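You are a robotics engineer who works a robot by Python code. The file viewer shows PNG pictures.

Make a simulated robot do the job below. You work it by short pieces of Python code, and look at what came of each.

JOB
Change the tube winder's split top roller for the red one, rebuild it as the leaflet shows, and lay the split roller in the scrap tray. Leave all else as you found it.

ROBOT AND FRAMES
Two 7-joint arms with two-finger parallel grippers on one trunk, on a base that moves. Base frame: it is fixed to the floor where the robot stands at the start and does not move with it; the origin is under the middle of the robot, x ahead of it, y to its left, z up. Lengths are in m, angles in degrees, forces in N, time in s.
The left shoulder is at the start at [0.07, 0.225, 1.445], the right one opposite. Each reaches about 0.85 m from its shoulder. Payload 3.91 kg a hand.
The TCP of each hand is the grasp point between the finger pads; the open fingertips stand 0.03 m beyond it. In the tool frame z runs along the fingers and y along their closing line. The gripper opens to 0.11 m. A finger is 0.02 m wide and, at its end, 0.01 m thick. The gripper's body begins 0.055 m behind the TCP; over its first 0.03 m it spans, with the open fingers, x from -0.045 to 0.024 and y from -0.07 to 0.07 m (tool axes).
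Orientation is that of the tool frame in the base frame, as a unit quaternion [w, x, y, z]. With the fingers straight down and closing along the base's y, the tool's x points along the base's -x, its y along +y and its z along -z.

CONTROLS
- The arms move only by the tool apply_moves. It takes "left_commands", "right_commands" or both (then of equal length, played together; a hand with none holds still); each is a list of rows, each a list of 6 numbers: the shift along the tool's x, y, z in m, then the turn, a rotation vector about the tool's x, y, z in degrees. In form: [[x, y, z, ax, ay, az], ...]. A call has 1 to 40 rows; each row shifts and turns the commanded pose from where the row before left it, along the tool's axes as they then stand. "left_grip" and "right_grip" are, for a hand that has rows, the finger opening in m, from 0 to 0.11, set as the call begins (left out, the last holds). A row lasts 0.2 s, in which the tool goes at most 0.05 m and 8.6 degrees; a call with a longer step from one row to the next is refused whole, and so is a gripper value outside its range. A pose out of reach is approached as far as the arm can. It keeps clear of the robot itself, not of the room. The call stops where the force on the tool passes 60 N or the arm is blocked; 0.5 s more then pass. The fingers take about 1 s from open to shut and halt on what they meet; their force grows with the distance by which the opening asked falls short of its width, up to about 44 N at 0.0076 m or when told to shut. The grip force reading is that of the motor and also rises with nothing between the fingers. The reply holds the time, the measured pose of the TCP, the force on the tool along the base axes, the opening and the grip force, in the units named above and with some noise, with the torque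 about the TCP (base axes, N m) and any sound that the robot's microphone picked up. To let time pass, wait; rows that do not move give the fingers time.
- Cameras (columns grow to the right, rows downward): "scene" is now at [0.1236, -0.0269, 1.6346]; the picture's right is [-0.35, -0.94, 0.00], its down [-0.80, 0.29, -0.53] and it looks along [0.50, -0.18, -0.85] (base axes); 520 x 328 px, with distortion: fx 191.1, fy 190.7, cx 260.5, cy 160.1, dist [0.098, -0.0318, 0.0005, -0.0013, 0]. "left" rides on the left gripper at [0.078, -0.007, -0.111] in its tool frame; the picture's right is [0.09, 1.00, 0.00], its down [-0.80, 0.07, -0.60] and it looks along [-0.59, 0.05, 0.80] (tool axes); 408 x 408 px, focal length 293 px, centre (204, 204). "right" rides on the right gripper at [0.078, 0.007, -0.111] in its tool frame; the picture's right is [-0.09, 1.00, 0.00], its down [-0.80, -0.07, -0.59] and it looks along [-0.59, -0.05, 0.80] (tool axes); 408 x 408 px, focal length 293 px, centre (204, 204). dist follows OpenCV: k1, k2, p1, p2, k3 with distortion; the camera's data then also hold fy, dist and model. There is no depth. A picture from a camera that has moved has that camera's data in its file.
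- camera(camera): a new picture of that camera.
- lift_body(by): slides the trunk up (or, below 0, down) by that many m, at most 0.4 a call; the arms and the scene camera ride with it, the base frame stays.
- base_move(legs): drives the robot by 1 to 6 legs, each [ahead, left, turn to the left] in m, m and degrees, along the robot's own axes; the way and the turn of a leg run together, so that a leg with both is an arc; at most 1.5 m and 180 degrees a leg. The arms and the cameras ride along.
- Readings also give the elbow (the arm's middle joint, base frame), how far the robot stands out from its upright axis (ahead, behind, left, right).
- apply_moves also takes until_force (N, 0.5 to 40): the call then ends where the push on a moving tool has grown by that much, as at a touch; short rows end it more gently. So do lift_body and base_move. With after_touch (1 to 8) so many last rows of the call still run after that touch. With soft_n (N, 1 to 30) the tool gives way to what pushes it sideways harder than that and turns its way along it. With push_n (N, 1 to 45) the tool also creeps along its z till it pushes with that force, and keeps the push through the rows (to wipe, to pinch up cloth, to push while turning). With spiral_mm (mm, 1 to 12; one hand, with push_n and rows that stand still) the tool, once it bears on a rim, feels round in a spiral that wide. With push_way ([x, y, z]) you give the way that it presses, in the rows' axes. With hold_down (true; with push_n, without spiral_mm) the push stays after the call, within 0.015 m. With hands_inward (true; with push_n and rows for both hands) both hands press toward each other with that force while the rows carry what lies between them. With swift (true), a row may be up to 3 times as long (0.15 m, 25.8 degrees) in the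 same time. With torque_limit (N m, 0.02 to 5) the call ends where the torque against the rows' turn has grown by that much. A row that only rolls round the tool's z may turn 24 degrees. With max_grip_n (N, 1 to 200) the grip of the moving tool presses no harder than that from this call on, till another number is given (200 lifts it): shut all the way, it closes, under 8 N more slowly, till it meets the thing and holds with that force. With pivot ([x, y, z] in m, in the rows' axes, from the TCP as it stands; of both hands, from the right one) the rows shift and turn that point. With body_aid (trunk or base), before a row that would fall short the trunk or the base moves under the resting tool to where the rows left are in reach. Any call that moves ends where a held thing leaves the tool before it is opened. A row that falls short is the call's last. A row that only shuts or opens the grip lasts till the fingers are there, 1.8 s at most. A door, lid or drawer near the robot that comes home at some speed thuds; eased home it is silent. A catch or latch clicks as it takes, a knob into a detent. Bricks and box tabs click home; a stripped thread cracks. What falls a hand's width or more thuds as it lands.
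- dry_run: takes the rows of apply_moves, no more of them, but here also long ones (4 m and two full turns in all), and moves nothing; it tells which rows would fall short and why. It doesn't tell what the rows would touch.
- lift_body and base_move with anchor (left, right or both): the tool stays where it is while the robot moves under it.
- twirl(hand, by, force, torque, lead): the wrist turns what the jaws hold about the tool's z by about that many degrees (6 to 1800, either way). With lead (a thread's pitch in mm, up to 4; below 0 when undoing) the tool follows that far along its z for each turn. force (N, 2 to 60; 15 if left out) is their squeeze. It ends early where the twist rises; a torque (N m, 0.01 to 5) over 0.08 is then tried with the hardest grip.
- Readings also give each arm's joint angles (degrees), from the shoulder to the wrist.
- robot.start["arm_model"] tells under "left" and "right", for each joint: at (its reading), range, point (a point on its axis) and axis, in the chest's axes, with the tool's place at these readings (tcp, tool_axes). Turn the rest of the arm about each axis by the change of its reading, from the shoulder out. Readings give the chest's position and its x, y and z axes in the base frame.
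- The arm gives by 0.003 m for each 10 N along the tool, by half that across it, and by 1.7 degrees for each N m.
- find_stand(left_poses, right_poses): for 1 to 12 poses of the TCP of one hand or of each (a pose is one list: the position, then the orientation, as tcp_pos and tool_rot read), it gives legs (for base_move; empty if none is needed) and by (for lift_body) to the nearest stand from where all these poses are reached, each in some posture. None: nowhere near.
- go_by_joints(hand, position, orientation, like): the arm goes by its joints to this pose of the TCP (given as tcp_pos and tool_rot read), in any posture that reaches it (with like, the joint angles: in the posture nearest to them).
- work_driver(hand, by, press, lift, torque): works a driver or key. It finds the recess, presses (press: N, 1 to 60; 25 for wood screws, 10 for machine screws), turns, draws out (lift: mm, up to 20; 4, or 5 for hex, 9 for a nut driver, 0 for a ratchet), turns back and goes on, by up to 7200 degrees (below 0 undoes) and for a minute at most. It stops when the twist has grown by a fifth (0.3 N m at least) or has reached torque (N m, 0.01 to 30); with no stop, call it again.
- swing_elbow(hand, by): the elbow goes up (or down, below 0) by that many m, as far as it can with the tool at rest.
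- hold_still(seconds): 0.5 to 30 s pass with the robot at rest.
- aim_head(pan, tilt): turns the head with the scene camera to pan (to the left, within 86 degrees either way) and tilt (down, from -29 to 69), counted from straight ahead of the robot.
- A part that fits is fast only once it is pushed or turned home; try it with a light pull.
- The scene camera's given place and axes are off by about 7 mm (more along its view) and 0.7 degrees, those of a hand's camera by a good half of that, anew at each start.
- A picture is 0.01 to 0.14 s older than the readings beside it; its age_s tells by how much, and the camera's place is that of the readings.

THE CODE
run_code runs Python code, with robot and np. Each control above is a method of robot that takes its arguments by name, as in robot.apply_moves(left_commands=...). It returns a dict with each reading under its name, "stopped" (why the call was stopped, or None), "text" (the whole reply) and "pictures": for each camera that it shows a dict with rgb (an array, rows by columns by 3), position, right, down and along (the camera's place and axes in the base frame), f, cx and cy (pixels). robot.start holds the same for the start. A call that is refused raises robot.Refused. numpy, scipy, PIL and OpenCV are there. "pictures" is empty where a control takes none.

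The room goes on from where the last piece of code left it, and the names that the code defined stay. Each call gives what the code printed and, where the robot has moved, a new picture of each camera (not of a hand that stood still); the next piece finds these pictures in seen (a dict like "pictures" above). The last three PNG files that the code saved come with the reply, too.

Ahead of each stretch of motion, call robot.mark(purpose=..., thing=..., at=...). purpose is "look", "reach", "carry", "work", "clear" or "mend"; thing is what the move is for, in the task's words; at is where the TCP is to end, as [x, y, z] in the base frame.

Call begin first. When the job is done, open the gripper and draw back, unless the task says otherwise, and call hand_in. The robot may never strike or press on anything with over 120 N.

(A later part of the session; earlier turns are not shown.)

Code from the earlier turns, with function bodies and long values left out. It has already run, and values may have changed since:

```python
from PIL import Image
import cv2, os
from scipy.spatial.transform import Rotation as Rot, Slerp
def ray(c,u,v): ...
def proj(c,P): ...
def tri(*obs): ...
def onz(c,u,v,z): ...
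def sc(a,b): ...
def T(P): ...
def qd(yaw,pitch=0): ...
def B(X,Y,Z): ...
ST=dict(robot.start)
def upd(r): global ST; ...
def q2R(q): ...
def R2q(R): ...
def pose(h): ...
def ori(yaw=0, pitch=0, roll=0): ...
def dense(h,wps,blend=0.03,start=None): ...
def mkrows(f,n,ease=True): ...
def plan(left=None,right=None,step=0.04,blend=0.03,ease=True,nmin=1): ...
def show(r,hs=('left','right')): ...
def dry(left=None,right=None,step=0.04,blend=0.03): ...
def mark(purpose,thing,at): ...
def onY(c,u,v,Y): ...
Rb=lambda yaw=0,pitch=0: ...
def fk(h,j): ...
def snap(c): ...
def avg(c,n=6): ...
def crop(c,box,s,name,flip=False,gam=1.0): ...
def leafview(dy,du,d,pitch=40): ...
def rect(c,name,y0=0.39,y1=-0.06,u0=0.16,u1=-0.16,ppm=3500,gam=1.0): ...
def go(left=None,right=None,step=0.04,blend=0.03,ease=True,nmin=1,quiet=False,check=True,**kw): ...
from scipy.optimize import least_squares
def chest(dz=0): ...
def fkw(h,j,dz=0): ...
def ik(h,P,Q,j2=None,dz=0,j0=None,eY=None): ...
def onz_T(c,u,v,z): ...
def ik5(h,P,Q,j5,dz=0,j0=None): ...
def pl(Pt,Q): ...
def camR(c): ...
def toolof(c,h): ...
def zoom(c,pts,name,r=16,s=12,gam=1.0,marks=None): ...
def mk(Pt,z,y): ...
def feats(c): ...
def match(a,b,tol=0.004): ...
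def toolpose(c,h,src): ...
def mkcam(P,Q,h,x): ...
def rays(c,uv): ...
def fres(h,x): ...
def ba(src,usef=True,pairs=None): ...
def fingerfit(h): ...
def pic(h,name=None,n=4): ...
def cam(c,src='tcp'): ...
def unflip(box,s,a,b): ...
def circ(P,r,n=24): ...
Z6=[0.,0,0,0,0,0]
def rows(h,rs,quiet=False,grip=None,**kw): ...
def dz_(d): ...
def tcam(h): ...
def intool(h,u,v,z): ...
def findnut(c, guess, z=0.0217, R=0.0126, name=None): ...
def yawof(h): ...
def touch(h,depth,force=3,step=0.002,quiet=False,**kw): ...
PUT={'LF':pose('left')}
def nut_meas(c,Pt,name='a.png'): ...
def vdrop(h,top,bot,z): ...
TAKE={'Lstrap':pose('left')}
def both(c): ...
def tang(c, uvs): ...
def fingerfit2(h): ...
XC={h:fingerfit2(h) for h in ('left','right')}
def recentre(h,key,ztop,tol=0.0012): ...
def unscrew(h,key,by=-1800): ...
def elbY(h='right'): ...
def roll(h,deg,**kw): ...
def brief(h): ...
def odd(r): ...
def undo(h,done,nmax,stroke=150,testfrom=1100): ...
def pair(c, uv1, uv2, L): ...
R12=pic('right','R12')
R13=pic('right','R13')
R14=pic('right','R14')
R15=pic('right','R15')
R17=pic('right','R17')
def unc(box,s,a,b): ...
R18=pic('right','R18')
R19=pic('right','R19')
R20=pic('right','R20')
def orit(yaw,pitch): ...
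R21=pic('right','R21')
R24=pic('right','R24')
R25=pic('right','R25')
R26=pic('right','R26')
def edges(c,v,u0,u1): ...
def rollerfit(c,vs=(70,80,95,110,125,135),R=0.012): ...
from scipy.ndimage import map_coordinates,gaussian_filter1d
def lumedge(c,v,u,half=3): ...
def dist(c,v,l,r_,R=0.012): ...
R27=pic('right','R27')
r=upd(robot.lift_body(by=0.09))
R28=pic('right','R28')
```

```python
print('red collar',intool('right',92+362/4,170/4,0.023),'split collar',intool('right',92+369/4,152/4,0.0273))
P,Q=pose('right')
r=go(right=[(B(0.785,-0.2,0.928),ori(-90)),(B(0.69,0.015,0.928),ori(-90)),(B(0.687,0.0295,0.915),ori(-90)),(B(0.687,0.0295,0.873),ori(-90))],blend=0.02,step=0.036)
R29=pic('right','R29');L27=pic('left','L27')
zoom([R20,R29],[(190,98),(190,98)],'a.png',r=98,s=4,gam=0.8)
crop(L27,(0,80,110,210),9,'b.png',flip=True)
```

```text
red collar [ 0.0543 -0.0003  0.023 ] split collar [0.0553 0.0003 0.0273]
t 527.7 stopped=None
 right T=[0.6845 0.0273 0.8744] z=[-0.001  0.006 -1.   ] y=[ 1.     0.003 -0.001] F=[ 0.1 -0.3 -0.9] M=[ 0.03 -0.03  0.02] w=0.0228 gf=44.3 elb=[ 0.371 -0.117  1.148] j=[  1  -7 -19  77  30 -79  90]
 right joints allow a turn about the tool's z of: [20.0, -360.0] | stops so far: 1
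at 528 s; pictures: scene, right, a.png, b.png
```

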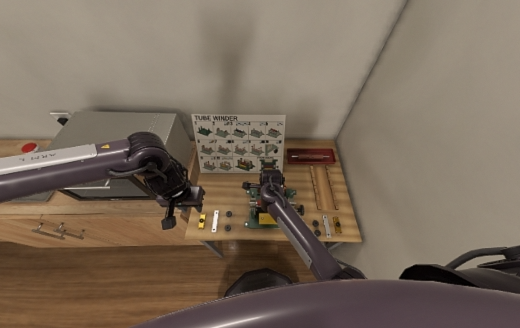

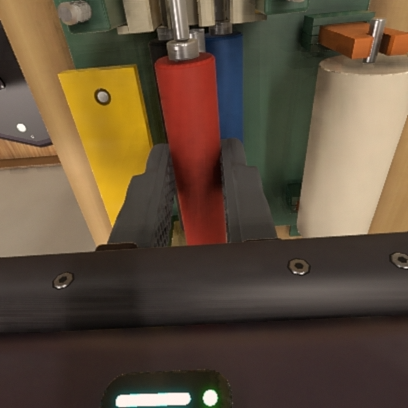

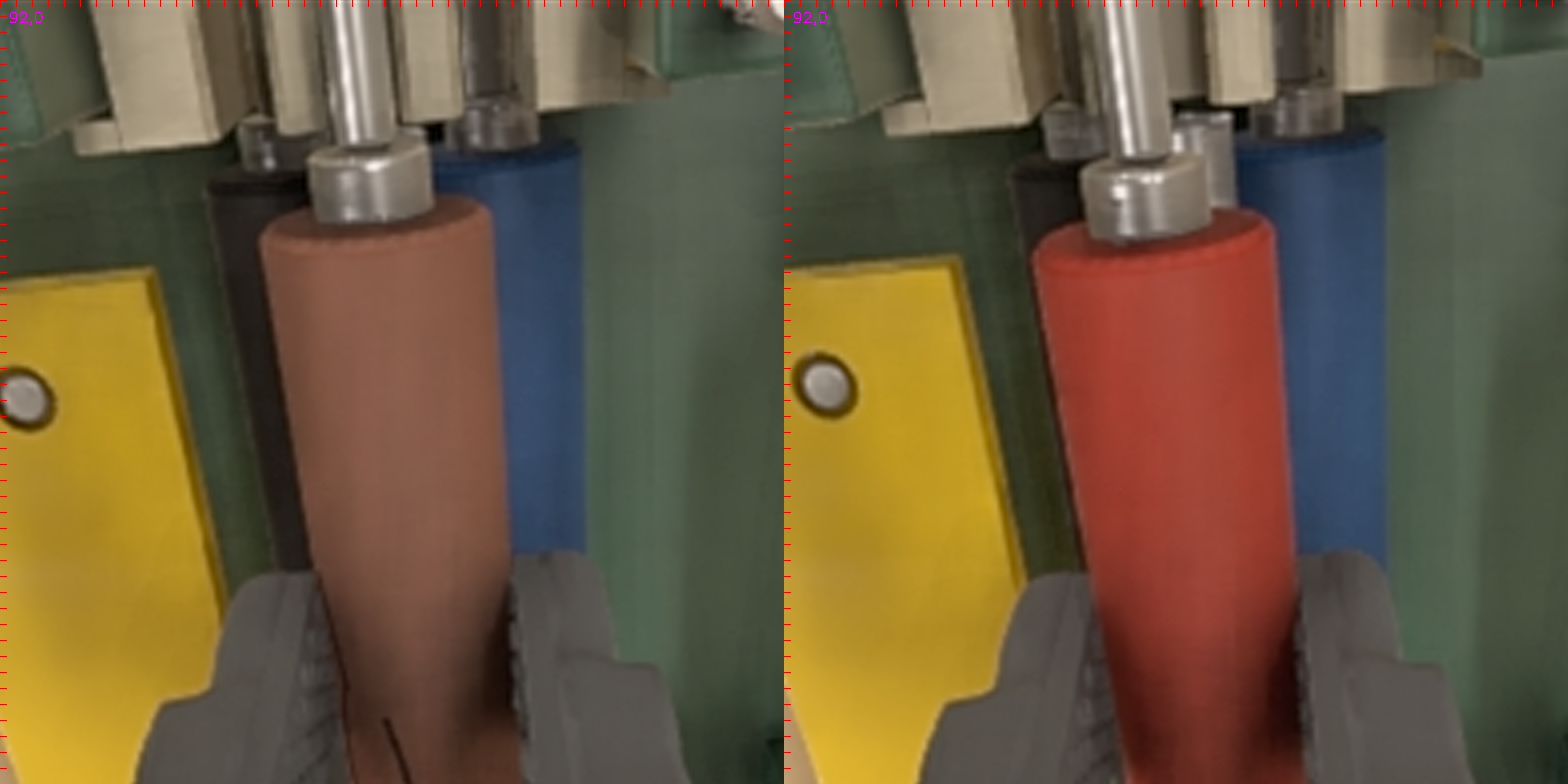

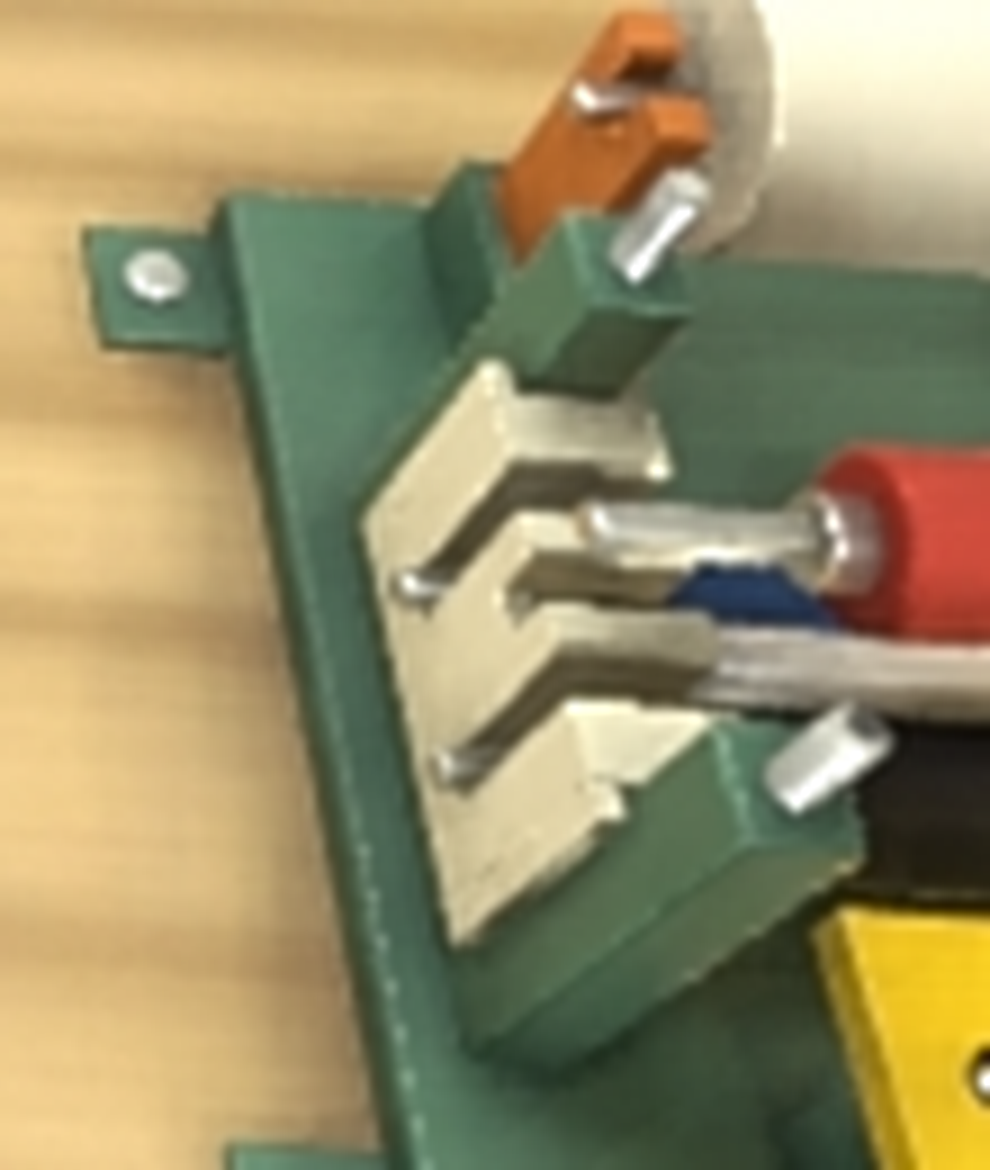

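```python
def relpose(ref,cur,pts,name=None,hw=7,sr=14,verbose=True):
    h=cur['h'];cr=cam(ref);P0,Q0=cur['tool'];W=[onz(cr,u,v,z) for u,v,z in pts]
    gr=ref['rgb'].astype(np.float32);gc=cur['rgb'].astype(np.float32);x=np.zeros(6);up=4
    mkc=lambda x: mkcam(P0+x[:3],Rot.from_rotvec(x[3:])*Q0,h,XC[h])
    for it in range(3):
        cc=mkc(x);obs=[];s_=sr if it==0 else 3
        for Pw in W:
            uv=proj(cc,Pw)[0];g=np.arange(-hw*up,hw*up+1)/up;U,Vv=np.meshgrid(uv[0]+g,uv[1]+g)
            if not(hw<uv[0]<407-hw and 2<uv[1]<240): obs.append((uv,0));continue
            d=rays(cc,np.c_[U.ravel(),Vv.ravel()]);X=cc['position']+d*((Pw[2]-cc['position'][2])/d[:,2])[:,None]
            q=proj(cr,X).reshape(*U.shape,2).astype(np.float32);tp=cv2.remap(gr,q[...,0],q[...,1],cv2.INTER_CUBIC,borderMode=cv2.BORDER_REPLICATE)
            g2=np.arange(-(hw+s_)*up,(hw+s_)*up+1)/up;U2,V2=np.meshgrid(uv[0]+g2,uv[1]+g2)
            im=cv2.remap(gc,U2.astype(np.float32),V2.astype(np.float32),cv2.INTER_CUBIC,borderMode=cv2.BORDER_REPLICATE)
            m=cv2.matchTemplate(im,tp,cv2.TM_CCOEFF_NORMED);_,mx,_,loc=cv2.minMaxLoc(m)
            obs.append((uv+np.array(loc)/up-s_,mx))
        ok=[i for i,o in enumerate(obs) if o[1]>0.7]
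        def f(x):
            e=(proj(mkc(x),np.array([W[i] for i in ok]))-np.array([obs[i][0] for i in ok])).ravel();f.e=e
            return np.r_[e/0.3,x[:3]/0.003,x[3:]/np.array([0.004,0.004,0.008])]
        x=least_squares(f,x,loss='soft_l1',x_scale=0.001).x;f(x)
    if verbose: print('used',len(ok),'of',len(W),'res',np.abs(f.e).reshape(-1,2).max(1).round(1),'dP',T(x[:3])*1000,'dR',T(np.degrees(x[3:])).round(2))
    if name:
        a=np.hstack([ref['rgb'][:260],cur['rgb'][:260]]);a=cv2.resize(a,None,fx=2,fy=2,interpolation=cv2.INTER_CUBIC)
        for i,(u,v,z) in enumerate(pts):
            cv2.circle(a,(int(2*u),int(2*v)),4,(255,0,255),1)
            if i in ok: cv2.circle(a,(int(2*obs[i][0][0]+816),int(2*obs[i][0][1])),4,(255,0,255),1)
        Image.fromarray(a).save(name)
    return P0+x[:3],Rot.from_rotvec(x[3:])*Q0
PT_roll=[(87,110,0.812),(123,74,0.814),(38,83,0.814),(138,39,0.836),(97,42,0.836),(224,30,0.836),(240,41,0.802),(326,31,0.84),(387,73,0.835),(28,22,0.873),(326,72,0.835),(269,21,0.857),(307,24,0.785)]
Pc,Qc=relpose(R19,R29,PT_roll,'a.png');print(T(Pc),T(R19['tool'][0]))
Pd,Qd=relpose(R19,R20,PT_roll);print(T(Pd))
def axisfit(c,z,l0,r0):
    out=[]
    for v in (68,85,105,125):
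        l,r_,_=dist(c,v,l0+(v-60)*0.155,r0+(v-60)*0.06)
        tc=tcam('right');ang=np.mean([np.arctan2(ray(tc,u,v)[1][1],ray(tc,u,v)[1][2]) for u in (l,r_)])
        out.append([intool('right',(l+r_)/2,v,z)[0],tc['position'][1]+(z-tc['position'][2])*np.tan(ang)])
    return np.array(out)*1000
print(axisfit(R19,0.0273,157,215).T);print(axisfit(R28,0.023,154.5,214).T);print(axisfit(R29,0.023,154.5,214).T)
```

```text
used 12 of 13 res [0.3 0.5 0.2 0.9 0.3 0.2 0.5 2.3 1.  0.5 3.1 0.2] dP [-1.6995  0.372  -0.066 ] dR [-0.16 -0.49  0.08]
[0.6828 0.0277 0.8743] [0.6862 0.0284 0.8568]
used 12 of 13 res [0.2 0.4 0.2 0.4 0.9 1.8 0.5 2.  1.3 0.3 1.7 0.4] dP [-1.3437 -0.6191  0.3153] dR [-0.32 -0.19  0.04]
[0.6858 0.0293 0.8737]
[[44.1496 37.2628 28.5536 19.104 ]
 [ 0.09    0.0639  0.0143 -0.0044]]
[[45.0988 38.4248 29.9871 20.8423]
 [-0.475  -0.3941 -0.331  -0.3431]]
[[45.0915 38.422  29.991  20.8351]
 [-0.391  -0.3588 -0.3712 -0.2598]]
at 528 s; pictures: a.png
```

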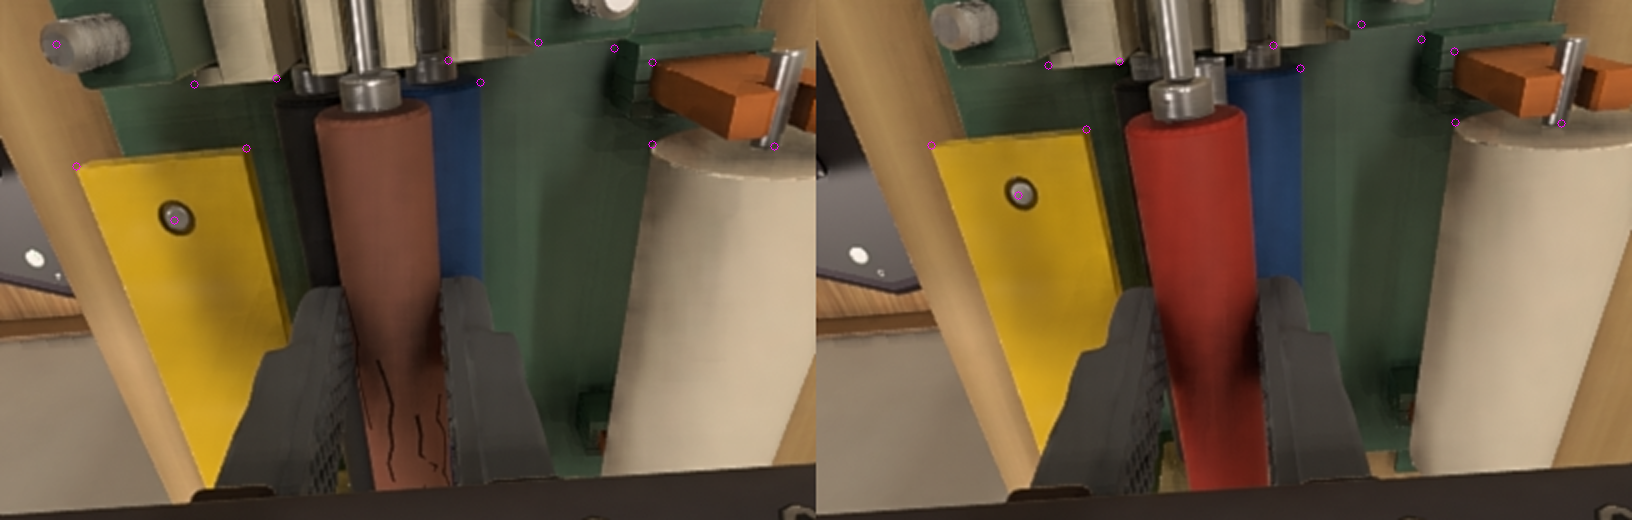

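```python
Pr,Qr=R19['tool']
refN=Pr+Qr.apply([0.0553,0.00015,0.0273]);refF=Pr+Qr.apply([0.0553-0.144,-0.0003,0.0273])
redN=np.array([0.0543,-0.0004,0.023]);redF=np.array([0.0543-0.144,0.0,0.023])
def roller_err(Pc,Qc):
    n=Pc+Qc.apply(redN);f_=Pc+Qc.apply(redF);print('near',T(n-refN)*1000,'far',T(f_-refF)*1000);return n,f_
def correct(h,Pc,Qc,n,f_,tn,tf,dz_keep):
    # rigid correction (in the picture's frame) carried over to the reading's frame
    a=f_-n;b_=tf-tn;ax=np.cross(a,b_);Rc=Rot.from_rotvec(ax/np.linalg.norm(a)/np.linalg.norm(b_))
    mid=(n+f_)/2;tm=(tn+tf)/2+[0,0,dz_keep]
    Pn=tm+Rc.apply(Pc-mid);P,Q=pose(h);return P+(Pn-Pc),Rc*Q
n,f_=roller_err(Pc,Qc)
G,Qg=correct('right',Pc,Qc,n,f_,refN,refF,0.0125)
go(right=[(G,Qg)],step=0.004,ease=False)
R30=pic('right','R30');Pc,Qc=relpose(R19,R30,PT_roll);n,f_=roller_err(Pc,Qc)
zoom([R19,R30],[(190,60),(190,60)],'a.png',r=60,s=6,gam=0.8)
```

```text
near [-3.9173 -1.6582 22.0649] far [-2.6302 -1.6534 21.4533]
t 528.7 stopped=None
 right T=[0.6892 0.0296 0.8655] z=[-0.004 -0.005 -1.   ] y=[ 1.    -0.007 -0.004] F=[-0.4  0.  -0.3] M=[0.04 0.02 0.  ] w=0.0228 gf=43.7 elb=[ 0.375 -0.118  1.148] j=[  2  -6 -19  74  27 -78  94]
 right joints allow a turn about the tool's z of: [10.0, -360.0] | stops so far: 1
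used 12 of 13 res [0.2 0.5 0.2 0.3 0.4 0.6 0.2 1.3 1.3 0.6 2.3 0.2] dP [-2.5431  0.3794  0.1209] dR [-0.05 -0.49  0.2 ]
near [ 0.3612  0.4698 12.9111] far [ 0.4953  0.4718 13.4698]
at 529 s; pictures: scene, right, a.png
```

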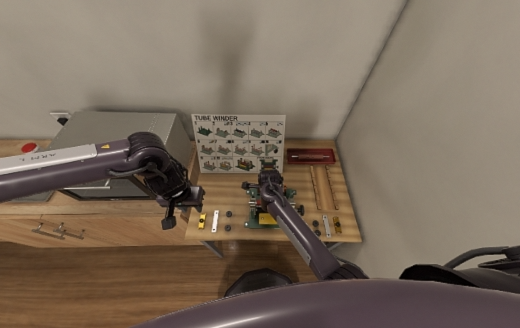

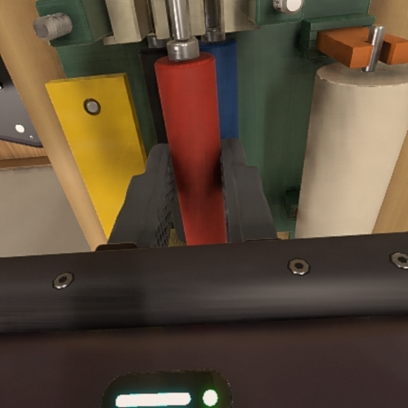

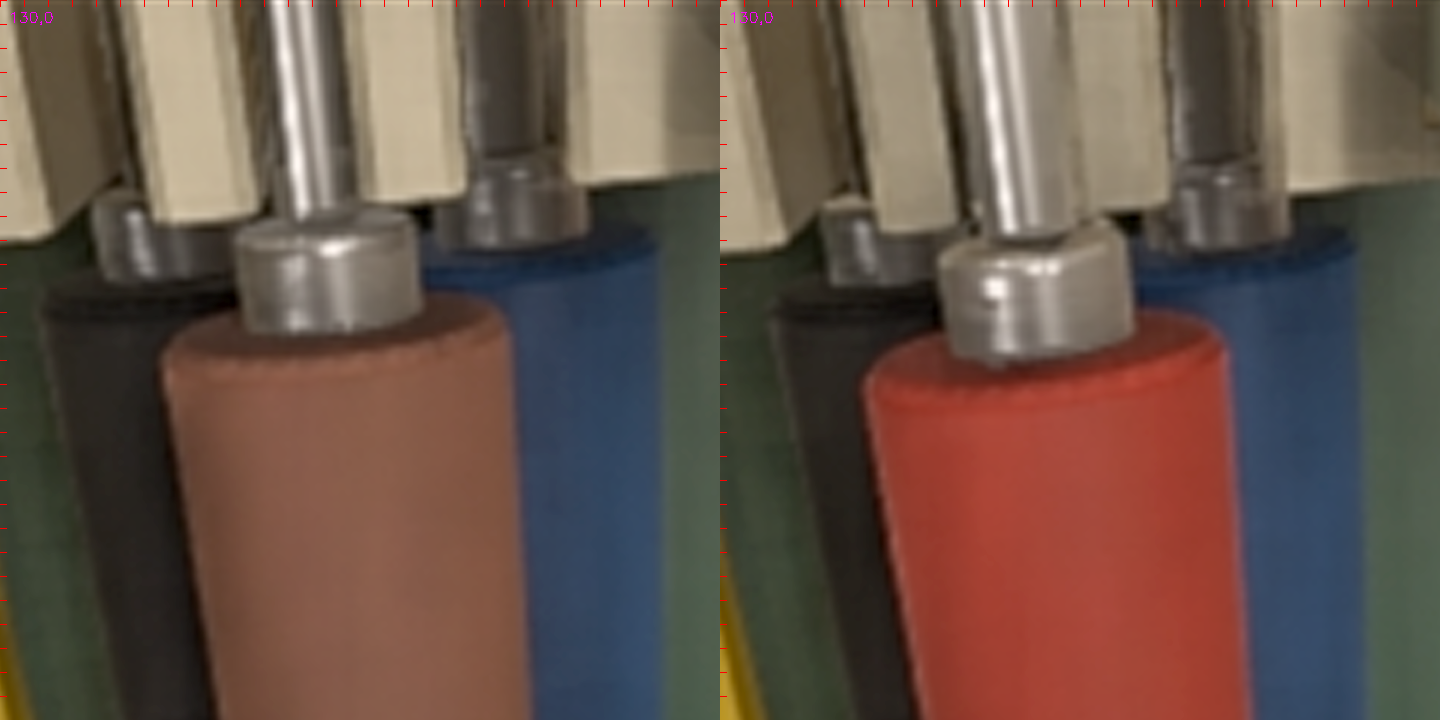

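```python
P,Q=pose('right')
d1=Q.inv().apply(B(-0.0004,-0.0004,-0.0015));d2=Q.inv().apply([0,0,-0.0015])
r=rows('right',[list(d1)+[0,0,0]]+[list(d2)+[0,0,0]]*12,until_force=5)
R31=pic('right','R31');Pc,Qc=relpose(R19,R31,PT_roll);n,f_=roller_err(Pc,Qc)
zoom([R19,R31],[(190,60),(190,60)],'a.png',r=60,s=6,gam=0.8)
L28=pic('left','L28');crop(L28,(0,80,110,210),9,'b.png',flip=True)
```

```text
t 531.9 stopped=stopped in row 13 (right hand): the force on the tool changed by as much as was asked; the commanded pose now lies on the row's line, as far along as the tool got
 right T=[0.6877 0.0297 0.8498] z=[-0.004 -0.005 -1.   ] y=[ 1.    -0.004 -0.004] F=[-0.2  0.6 -1. ] M=[ 0.    0.03 -0.02] w=0.0228 gf=43.7 elb=[ 0.377 -0.108  1.147] j=[  3  -8 -17  71  26 -75  94]
 right joints allow a turn about the tool's z of: [0.0, -360.0] | stops so far: 1 | stopped in row 13 (right hand): the force on the tool changed by as much as was asked; the commanded pose now lies on the row's line, as far along as the tool got
used 12 of 13 res [0.3 0.5 0.3 0.1 0.4 0.7 1.5 2.  0.4 1.3 1.5 2.9] dP [-1.8019 -0.0505  0.8601] dR [ 0.36 -0.54  0.13]
near [-0.5137  0.3227 -1.6672] far [-0.1457  0.3229 -2.1242]
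at 532 s; pictures: scene, right, a.png, b.png
```

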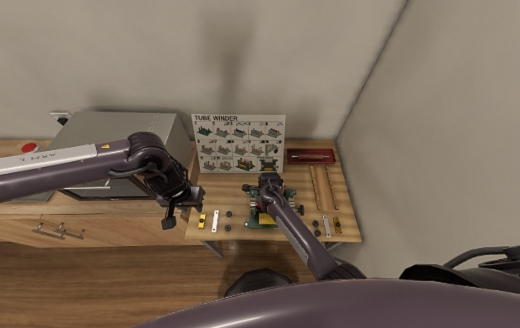

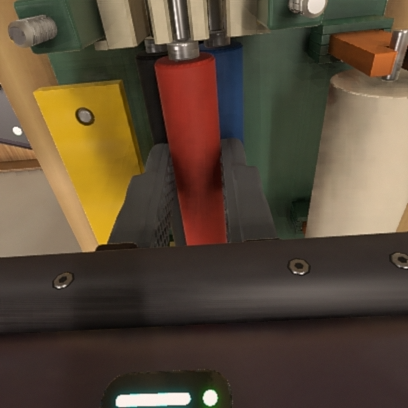

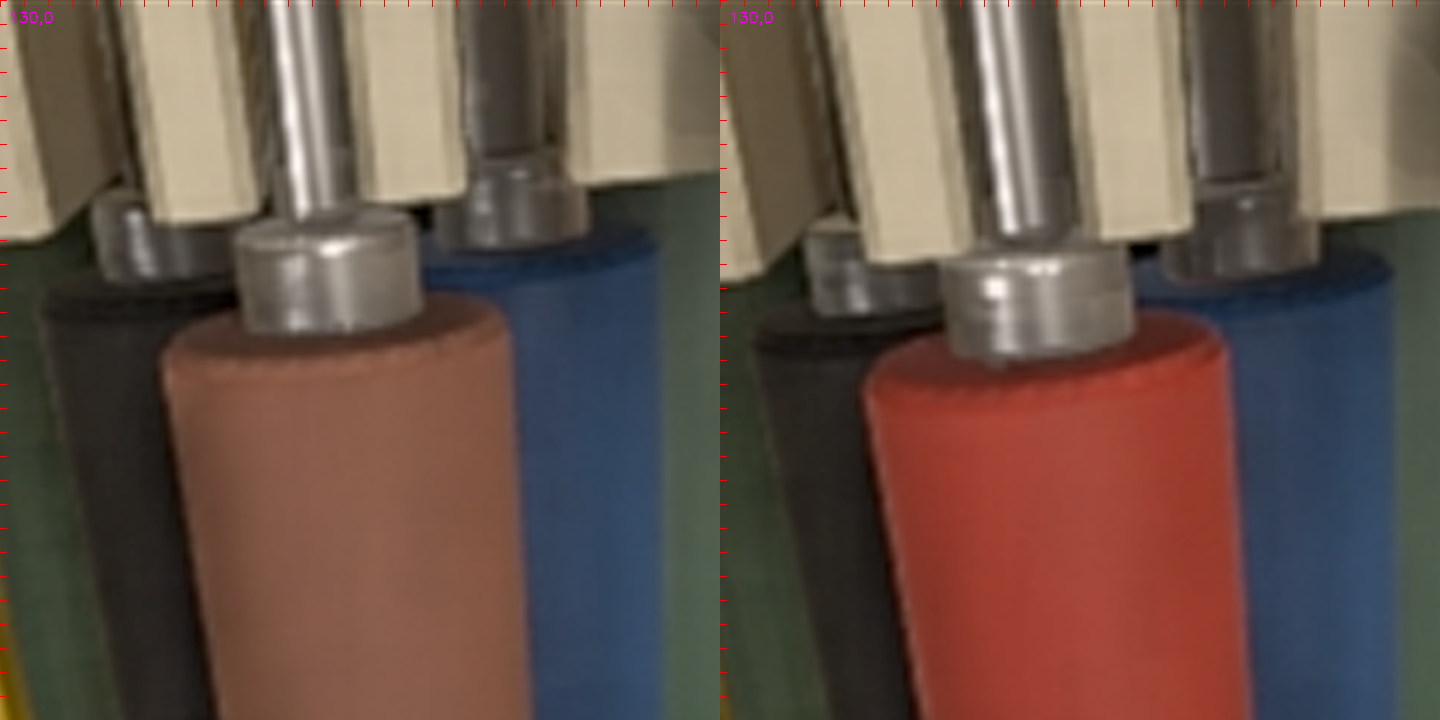

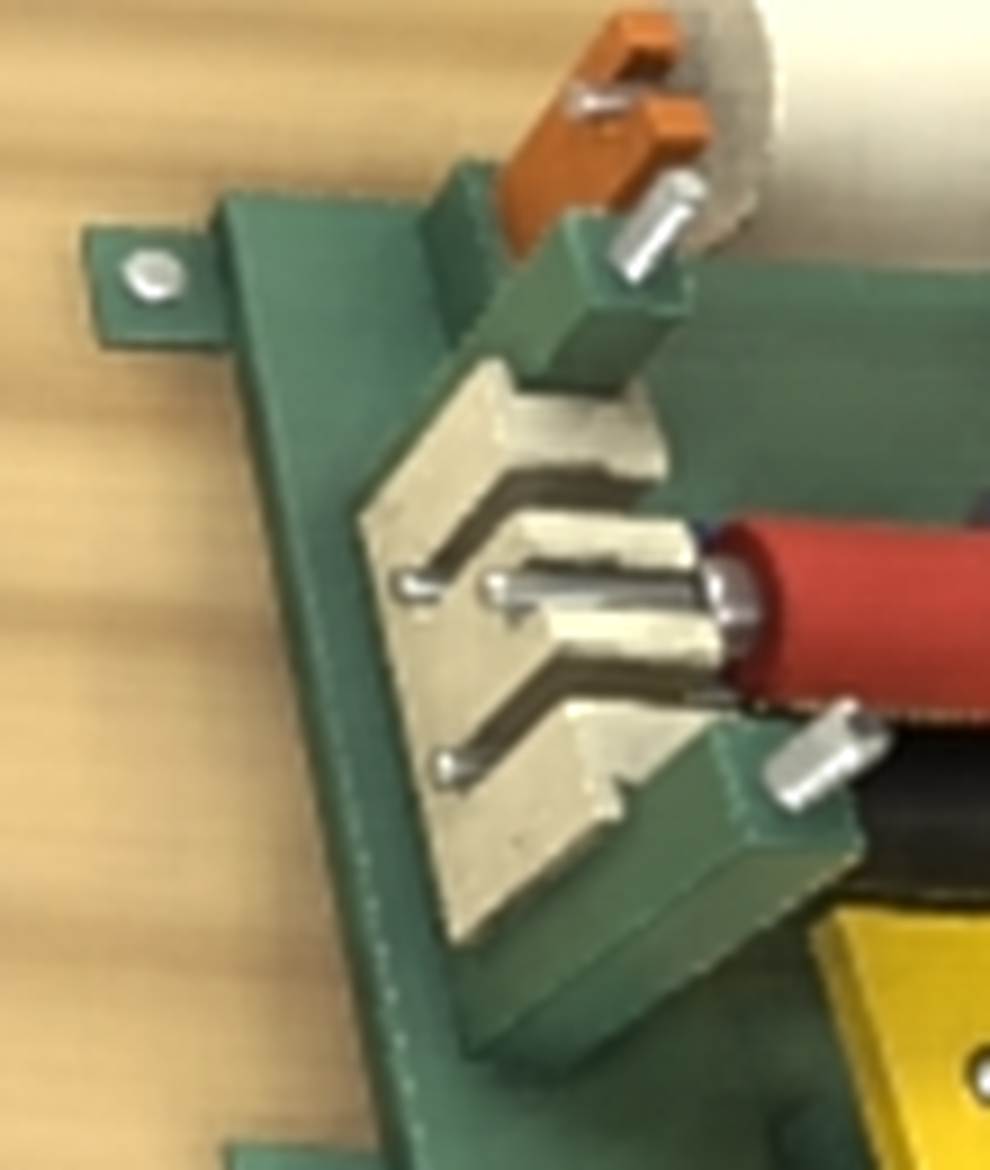

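```python
mark('clear','red roller',pose('right')[0]+[0,0,0.072])
rows('right',[Z6],grip=0.036,quiet=True)
P,Q=pose('right')
r=go(right=[(P+[0,0,0.073],ori(-90))],step=0.03)
R32=pic('right','R32')
zoom([R17,R32],[(200,124),(200,124)],'a.png',r=124,s=3,gam=0.8)
zoom([R17,R32],[(207,218),(207,218)],'b.png',r=40,s=9,gam=0.8)
```

```text
t 534.2 stopped=None
 right T=[0.6869 0.0284 0.9233] z=[ 0.001  0.004 -1.   ] y=[1.    0.006 0.001] F=[0.5 0.1 0.3] M=[ 0.01  0.   -0.02] w=0.0358 gf=0.1 elb=[ 0.375 -0.14   1.145] j=[  1  -2 -24  86  32 -88  93]
 right joints allow a turn about the tool's z of: [70.0, -360.0] | stops so far: 1
at 534 s; pictures: scene, right, a.png, b.png
```

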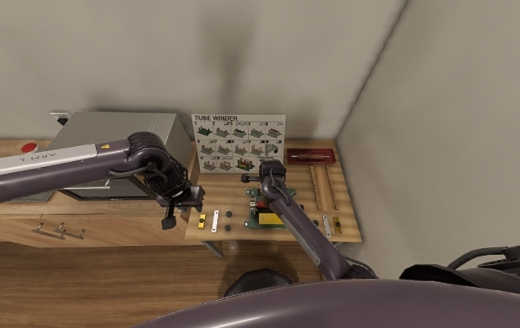

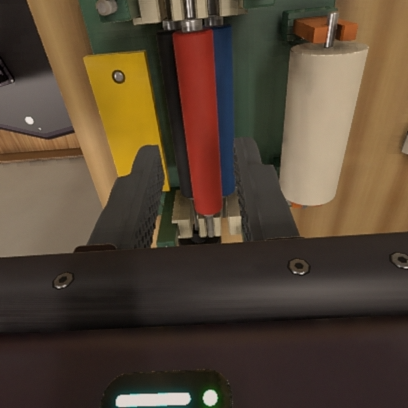

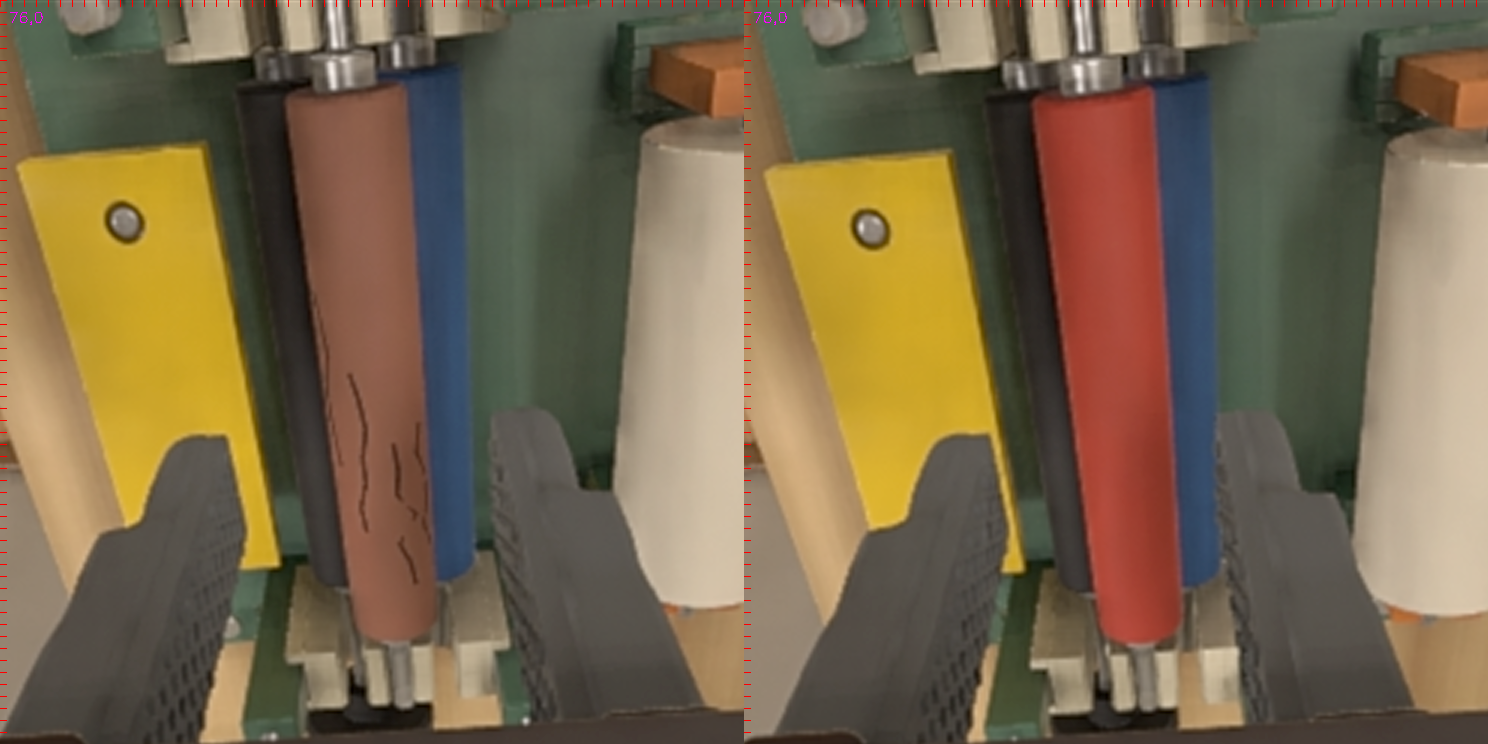

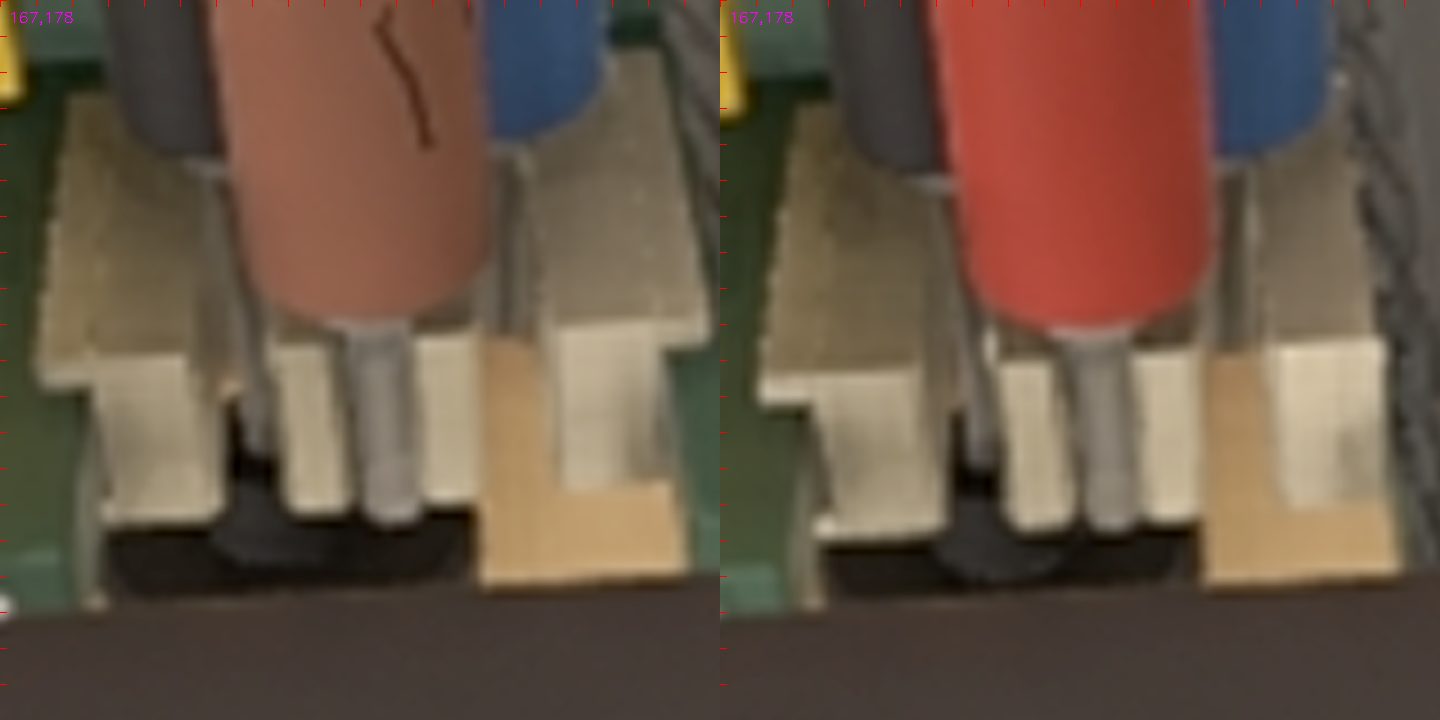

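```python
Pp,Qp=PUT['Rpad']
mark('reach','right pressure pad with buffer',Pp)
r=go(right=[(B(0.66,-0.16,0.925),ori(-35)),(Pp+[0,0,0.075],ori(-3)),(Pp+[0,0,0.03],ori(0))],right_grip=0.034)
assert elbY()>-0.26 and not odd(r)
R33=pic('right','R33')
PT_Rpad=[(197,170,0.781),(172,100,0.773),(211,96,0.773),(187,212,0.773),(219,209,0.773),(290,68,0.769),(271,45,0.769),(313,42,0.769),(381,156,0.771),(352,150,0.771)]
Pc,Qc=relpose(R15,R33,PT_Rpad,'a.png');print(T(Pc),T(R15['tool'][0]))
j0=np.array(ST['left_joint angles']);j1,e,ok=ik5('left',B(0.634,0.318,0.92),ori(0),-5,0,j0=[0,5,-10,90,-5,-85,15]);print(j1,e,ok)
for u in np.linspace(0,1,9):
    P_,Q_,pts=fkw('left',j0+u*(j1-j0));print(T(P_).round(3),T(Q_.apply([0,0,1])).round(2),T(pts[3]).round(2))
```

```text
t 538.0 stopped=None
 right T=[ 0.6175 -0.2691  0.8285] z=[ 0.002  0.    -1.   ] y=[0.009 1.    0.   ] F=[-0.4  0.9 -1.1] M=[0.01 0.01 0.03] w=0.0341 gf=0.1 elb=[ 0.296 -0.191  1.151] j=[-15   2  27  85 -25 -70   9]
 right joints allow a turn about the tool's z of: [80.0, -270.0] | stops so far: 1
used 9 of 10 res [0.4 0.3 0.3 0.2 0.2 0.  0.1 0.6 0.8] dP [ 0.0561  0.6201 -0.3864] dR [ 0.23 -0.09 -0.09]
[ 0.6175 -0.2685  0.8281] [ 0.6196 -0.2681  0.799 ]
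[ -2.5461   0.4001  -3.6609  90.3998  -5.     -87.838   -1.8227] [0.2771 0.2819 1.1435] True
[0.598 0.28  1.041] [ 0.    0.01 -1.  ] [0.46 0.51 1.41]
[0.652 0.186 1.052] [ 0.21 -0.18 -0.96] [0.47 0.49 1.36]
[0.701 0.111 1.084] [ 0.4  -0.33 -0.86] [0.47 0.46 1.32]
[0.747 0.073 1.122] [ 0.56 -0.38 -0.74] [0.46 0.44 1.27]
[0.788 0.08  1.146] [ 0.67 -0.32 -0.67] [0.44 0.41 1.23]
[0.813 0.127 1.137] [ 0.7  -0.18 -0.69] [0.41 0.38 1.2 ]
[0.804 0.198 1.087] [ 0.6  -0.03 -0.8 ] [0.37 0.35 1.17]
[0.746 0.268 1.007] [ 0.35  0.05 -0.94] [0.33 0.31 1.15]
[0.634 0.318 0.92 ] [ 0.  0. -1.] [0.28 0.28 1.14]
at 538 s; pictures: scene, right, a.png
```

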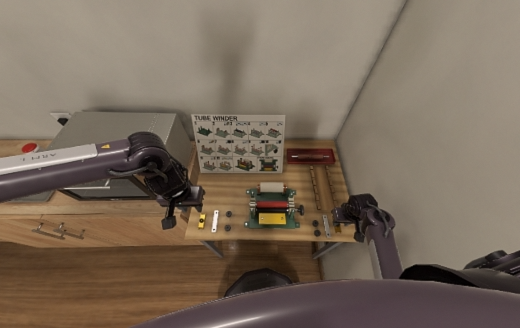

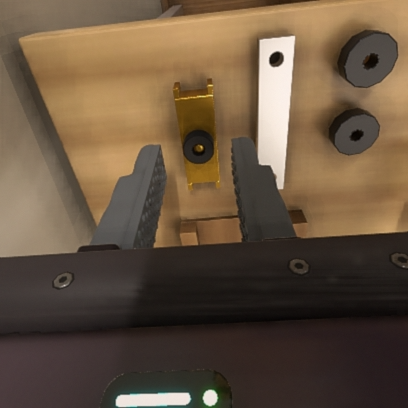

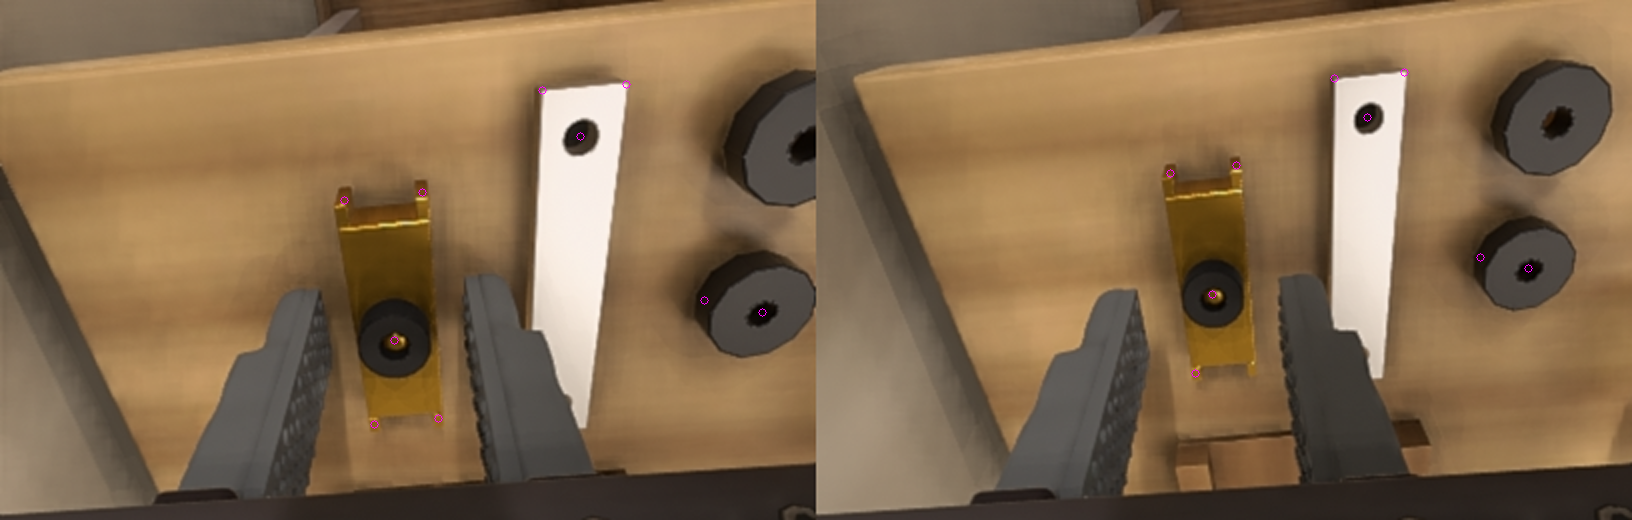

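```python
def to_ref(h,ref,Pc,Qc,off=(0,0,0)):
    P,Q=pose(h);Pr,Qr=ref['tool']
    return P+(Pr+B(*off)-Pc),Qr*Qc.inv()*Q
def shifts(ref,cur,uvs,hw=8,sr=8):
    out=[];up=4
    for u,v in uvs:
        g=np.arange(-hw*up,hw*up+1)/up;U,Vv=np.meshgrid(u+g,v+g);tp=cv2.remap(ref['rgb'].astype(np.float32),U.astype(np.float32),Vv.astype(np.float32),cv2.INTER_CUBIC)
        g=np.arange(-(hw+sr)*up,(hw+sr)*up+1)/up;U,Vv=np.meshgrid(u+g,v+g);im=cv2.remap(cur['rgb'].astype(np.float32),U.astype(np.float32),Vv.astype(np.float32),cv2.INTER_CUBIC)
        _,mx,_,loc=cv2.minMaxLoc(cv2.matchTemplate(im,tp,cv2.TM_CCOEFF_NORMED));out.append([*(np.array(loc)/up-sr),mx])
    return np.array(out)
G,Qg=to_ref('right',R15,Pc,Qc,(0,0,0.0005))
go(right=[(G,Qg)],step=0.012)
r=rows('right',[Z6,Z6],grip=0.0)
R34=pic('right','R34');print(shifts(R14,R34,[(197,170),(172,102),(211,98),(187,210),(219,208)]))
zoom([R14,R34],[(200,145),(200,145)],'a.png',r=78,s=5,gam=1.0)
```

```text
t 540.1 stopped=None
 right T=[ 0.6212 -0.2661  0.7992] z=[ 0.  0. -1.] y=[-0.007  1.     0.   ] F=[-0.   0.8 -0.1] M=[-0.05  0.01  0.01] w=0.0341 gf=0.1 elb=[ 0.305 -0.2    1.149] j=[-14   4  24  78 -22 -65   8]
 right joints allow a turn about the tool's z of: [80.0, -280.0] | stops so far: 1
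t 541.0 stopped=None
 right T=[ 0.6204 -0.2657  0.8   ] z=[-0.002 -0.    -1.   ] y=[-0.007  1.    -0.   ] F=[ 0.1 -0.6  0. ] M=[-0.03 -0.05  0.04] w=0.0203 gf=44.2 elb=[ 0.305 -0.201  1.152] j=[-14   4  24  78 -22 -65   8]
 right joints allow a turn about the tool's z of: [80.0, -280.0] | stops so far: 1
[[ 0.      0.      0.9681]
 [ 0.75    1.      0.9477]
 [ 0.25    1.      0.977 ]
 [-0.5     0.25    0.8946]
 [ 0.     -0.25    0.8795]]
at 541 s; pictures: scene, right, a.png
```

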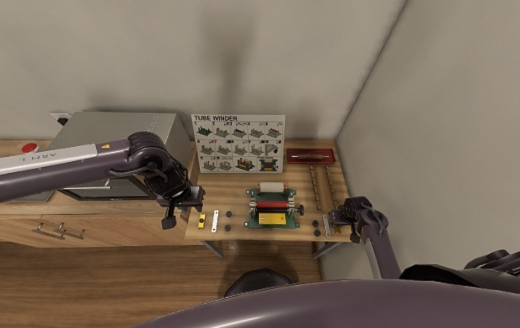

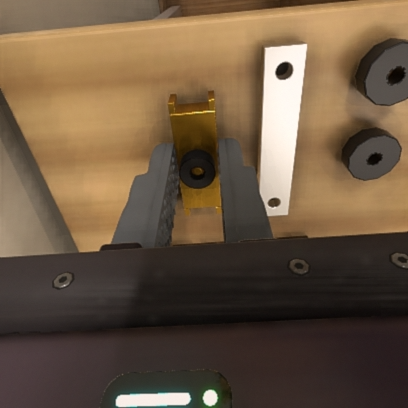

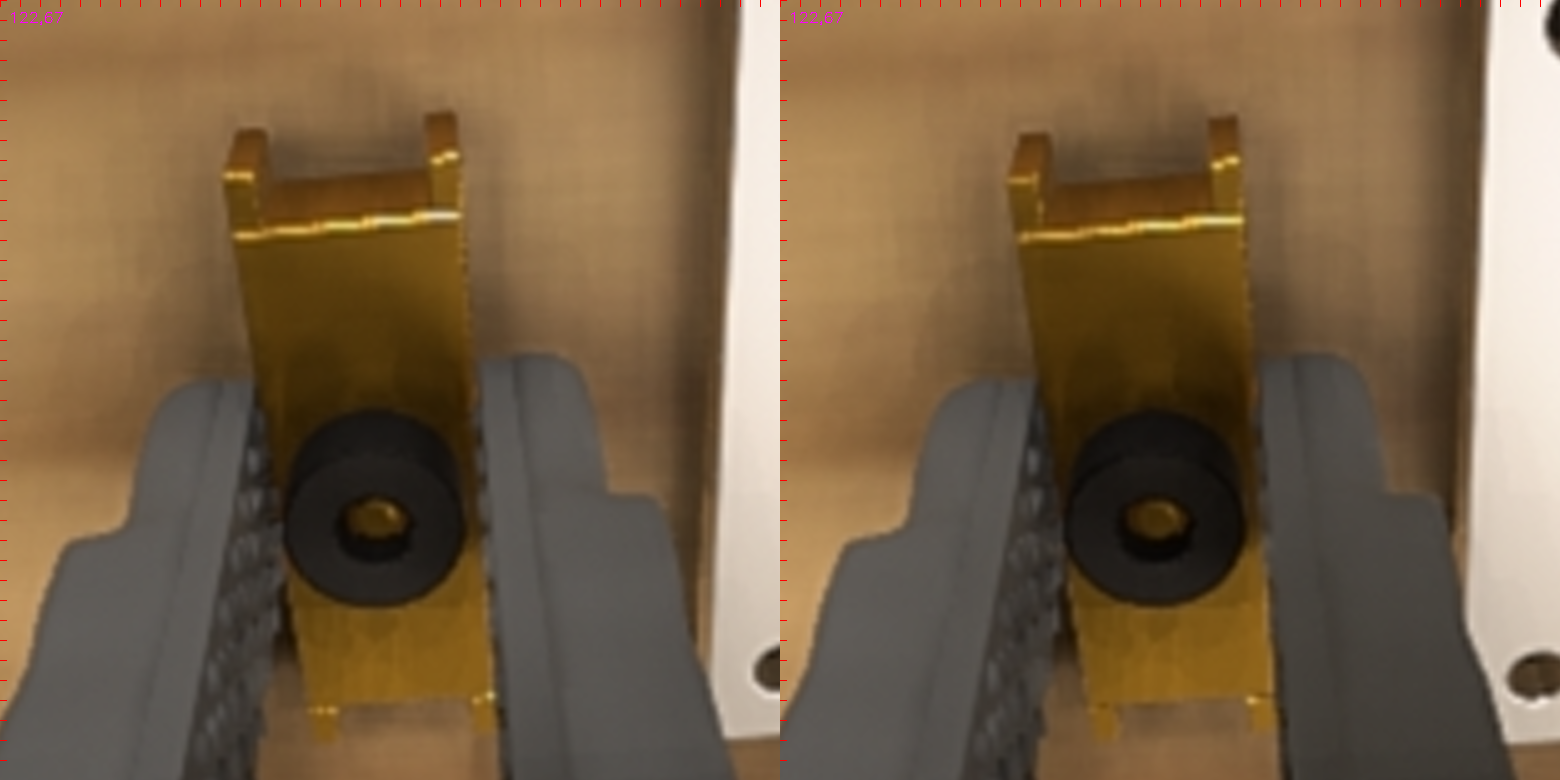

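```python
P,Q=pose('right');Pt,Qt=TAKE['Rpad']
mark('carry','right pressure pad with buffer',Pt)
Pt=B(0.6856,-0.0718,0.8715)
r=go(right=[(P+[0,0,0.06],ori(0)),(B(0.65,-0.17,0.928),ori(0)),(Pt+[0,0,0.056],ori(0)),(Pt+[0,0,0.043],ori(0))],step=0.035,blend=0.02)
R35=pic('right','R35')
PT_R=[(189,84,0.8728),(203,212,0.8728),(177,63,0.857),(202,62,0.857),(264,19,0.812),(239,59,0.814),(226,73,0.802),(122,64,0.823),(139,86,0.802),(150,2,0.767),(43,27,0.771),(47,118,0.775),(208,58,0.79),(158,96,0.802),(368,166,0.785)]
Pc,Qc=relpose(R13,R35,PT_R,'a.png');print(T(Pc),T(R13['tool'][0]))
P12,Q12=relpose(R13,R12,PT_R);print('seated pose in R13 frame',T(P12),T(Q12.apply([0,0,1])),T(Q12.apply([0,1,0])))
print(shifts(R34,R35,[(197,170),(172,102),(211,98),(187,210),(219,208)]))
```

```text
t 543.7 stopped=None
 right T=[ 0.6859 -0.0731  0.9144] z=[-0.002 -0.    -1.   ] y=[ 0.001  1.    -0.   ] F=[-0.7 -0.7 -1.6] M=[ 0.   -0.02 -0.03] w=0.0203 gf=43.9 elb=[ 0.34  -0.171  1.146] j=[ -6   1  -2  94 -15 -87  28]
 right joints allow a turn about the tool's z of: [190.0, -300.0] | stops so far: 1
used 13 of 15 res [0.8 0.4 2.  0.5 0.3 0.3 1.3 0.5 0.4 0.2 0.5 0.5 0.3] dP [-0.2948  0.5607  0.599 ] dR [-0.11  0.09 -0.11]
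[ 0.6856 -0.0726  0.915 ] [ 0.6847 -0.0717  0.9023]
used 14 of 15 res [0.3 0.5 0.3 0.5 0.5 0.3 1.5 1.  0.3 0.1 0.7 0.3 0.3 0.6] dP [-0.615   0.2346  2.257 ] dR [ 0.05  0.   -0.02]
seated pose in R13 frame [ 0.6846 -0.0713  0.8732] [-0.0036 -0.0035 -1.    ] [ 0.0012  1.     -0.0036]
[[ 0.      0.      0.9687]
 [ 0.      0.      0.6293]
 [-4.25    4.25    0.2619]
 [ 4.25   -6.5     0.5294]
 [ 0.      0.      0.9591]]
at 544 s; pictures: scene, right, a.png
```

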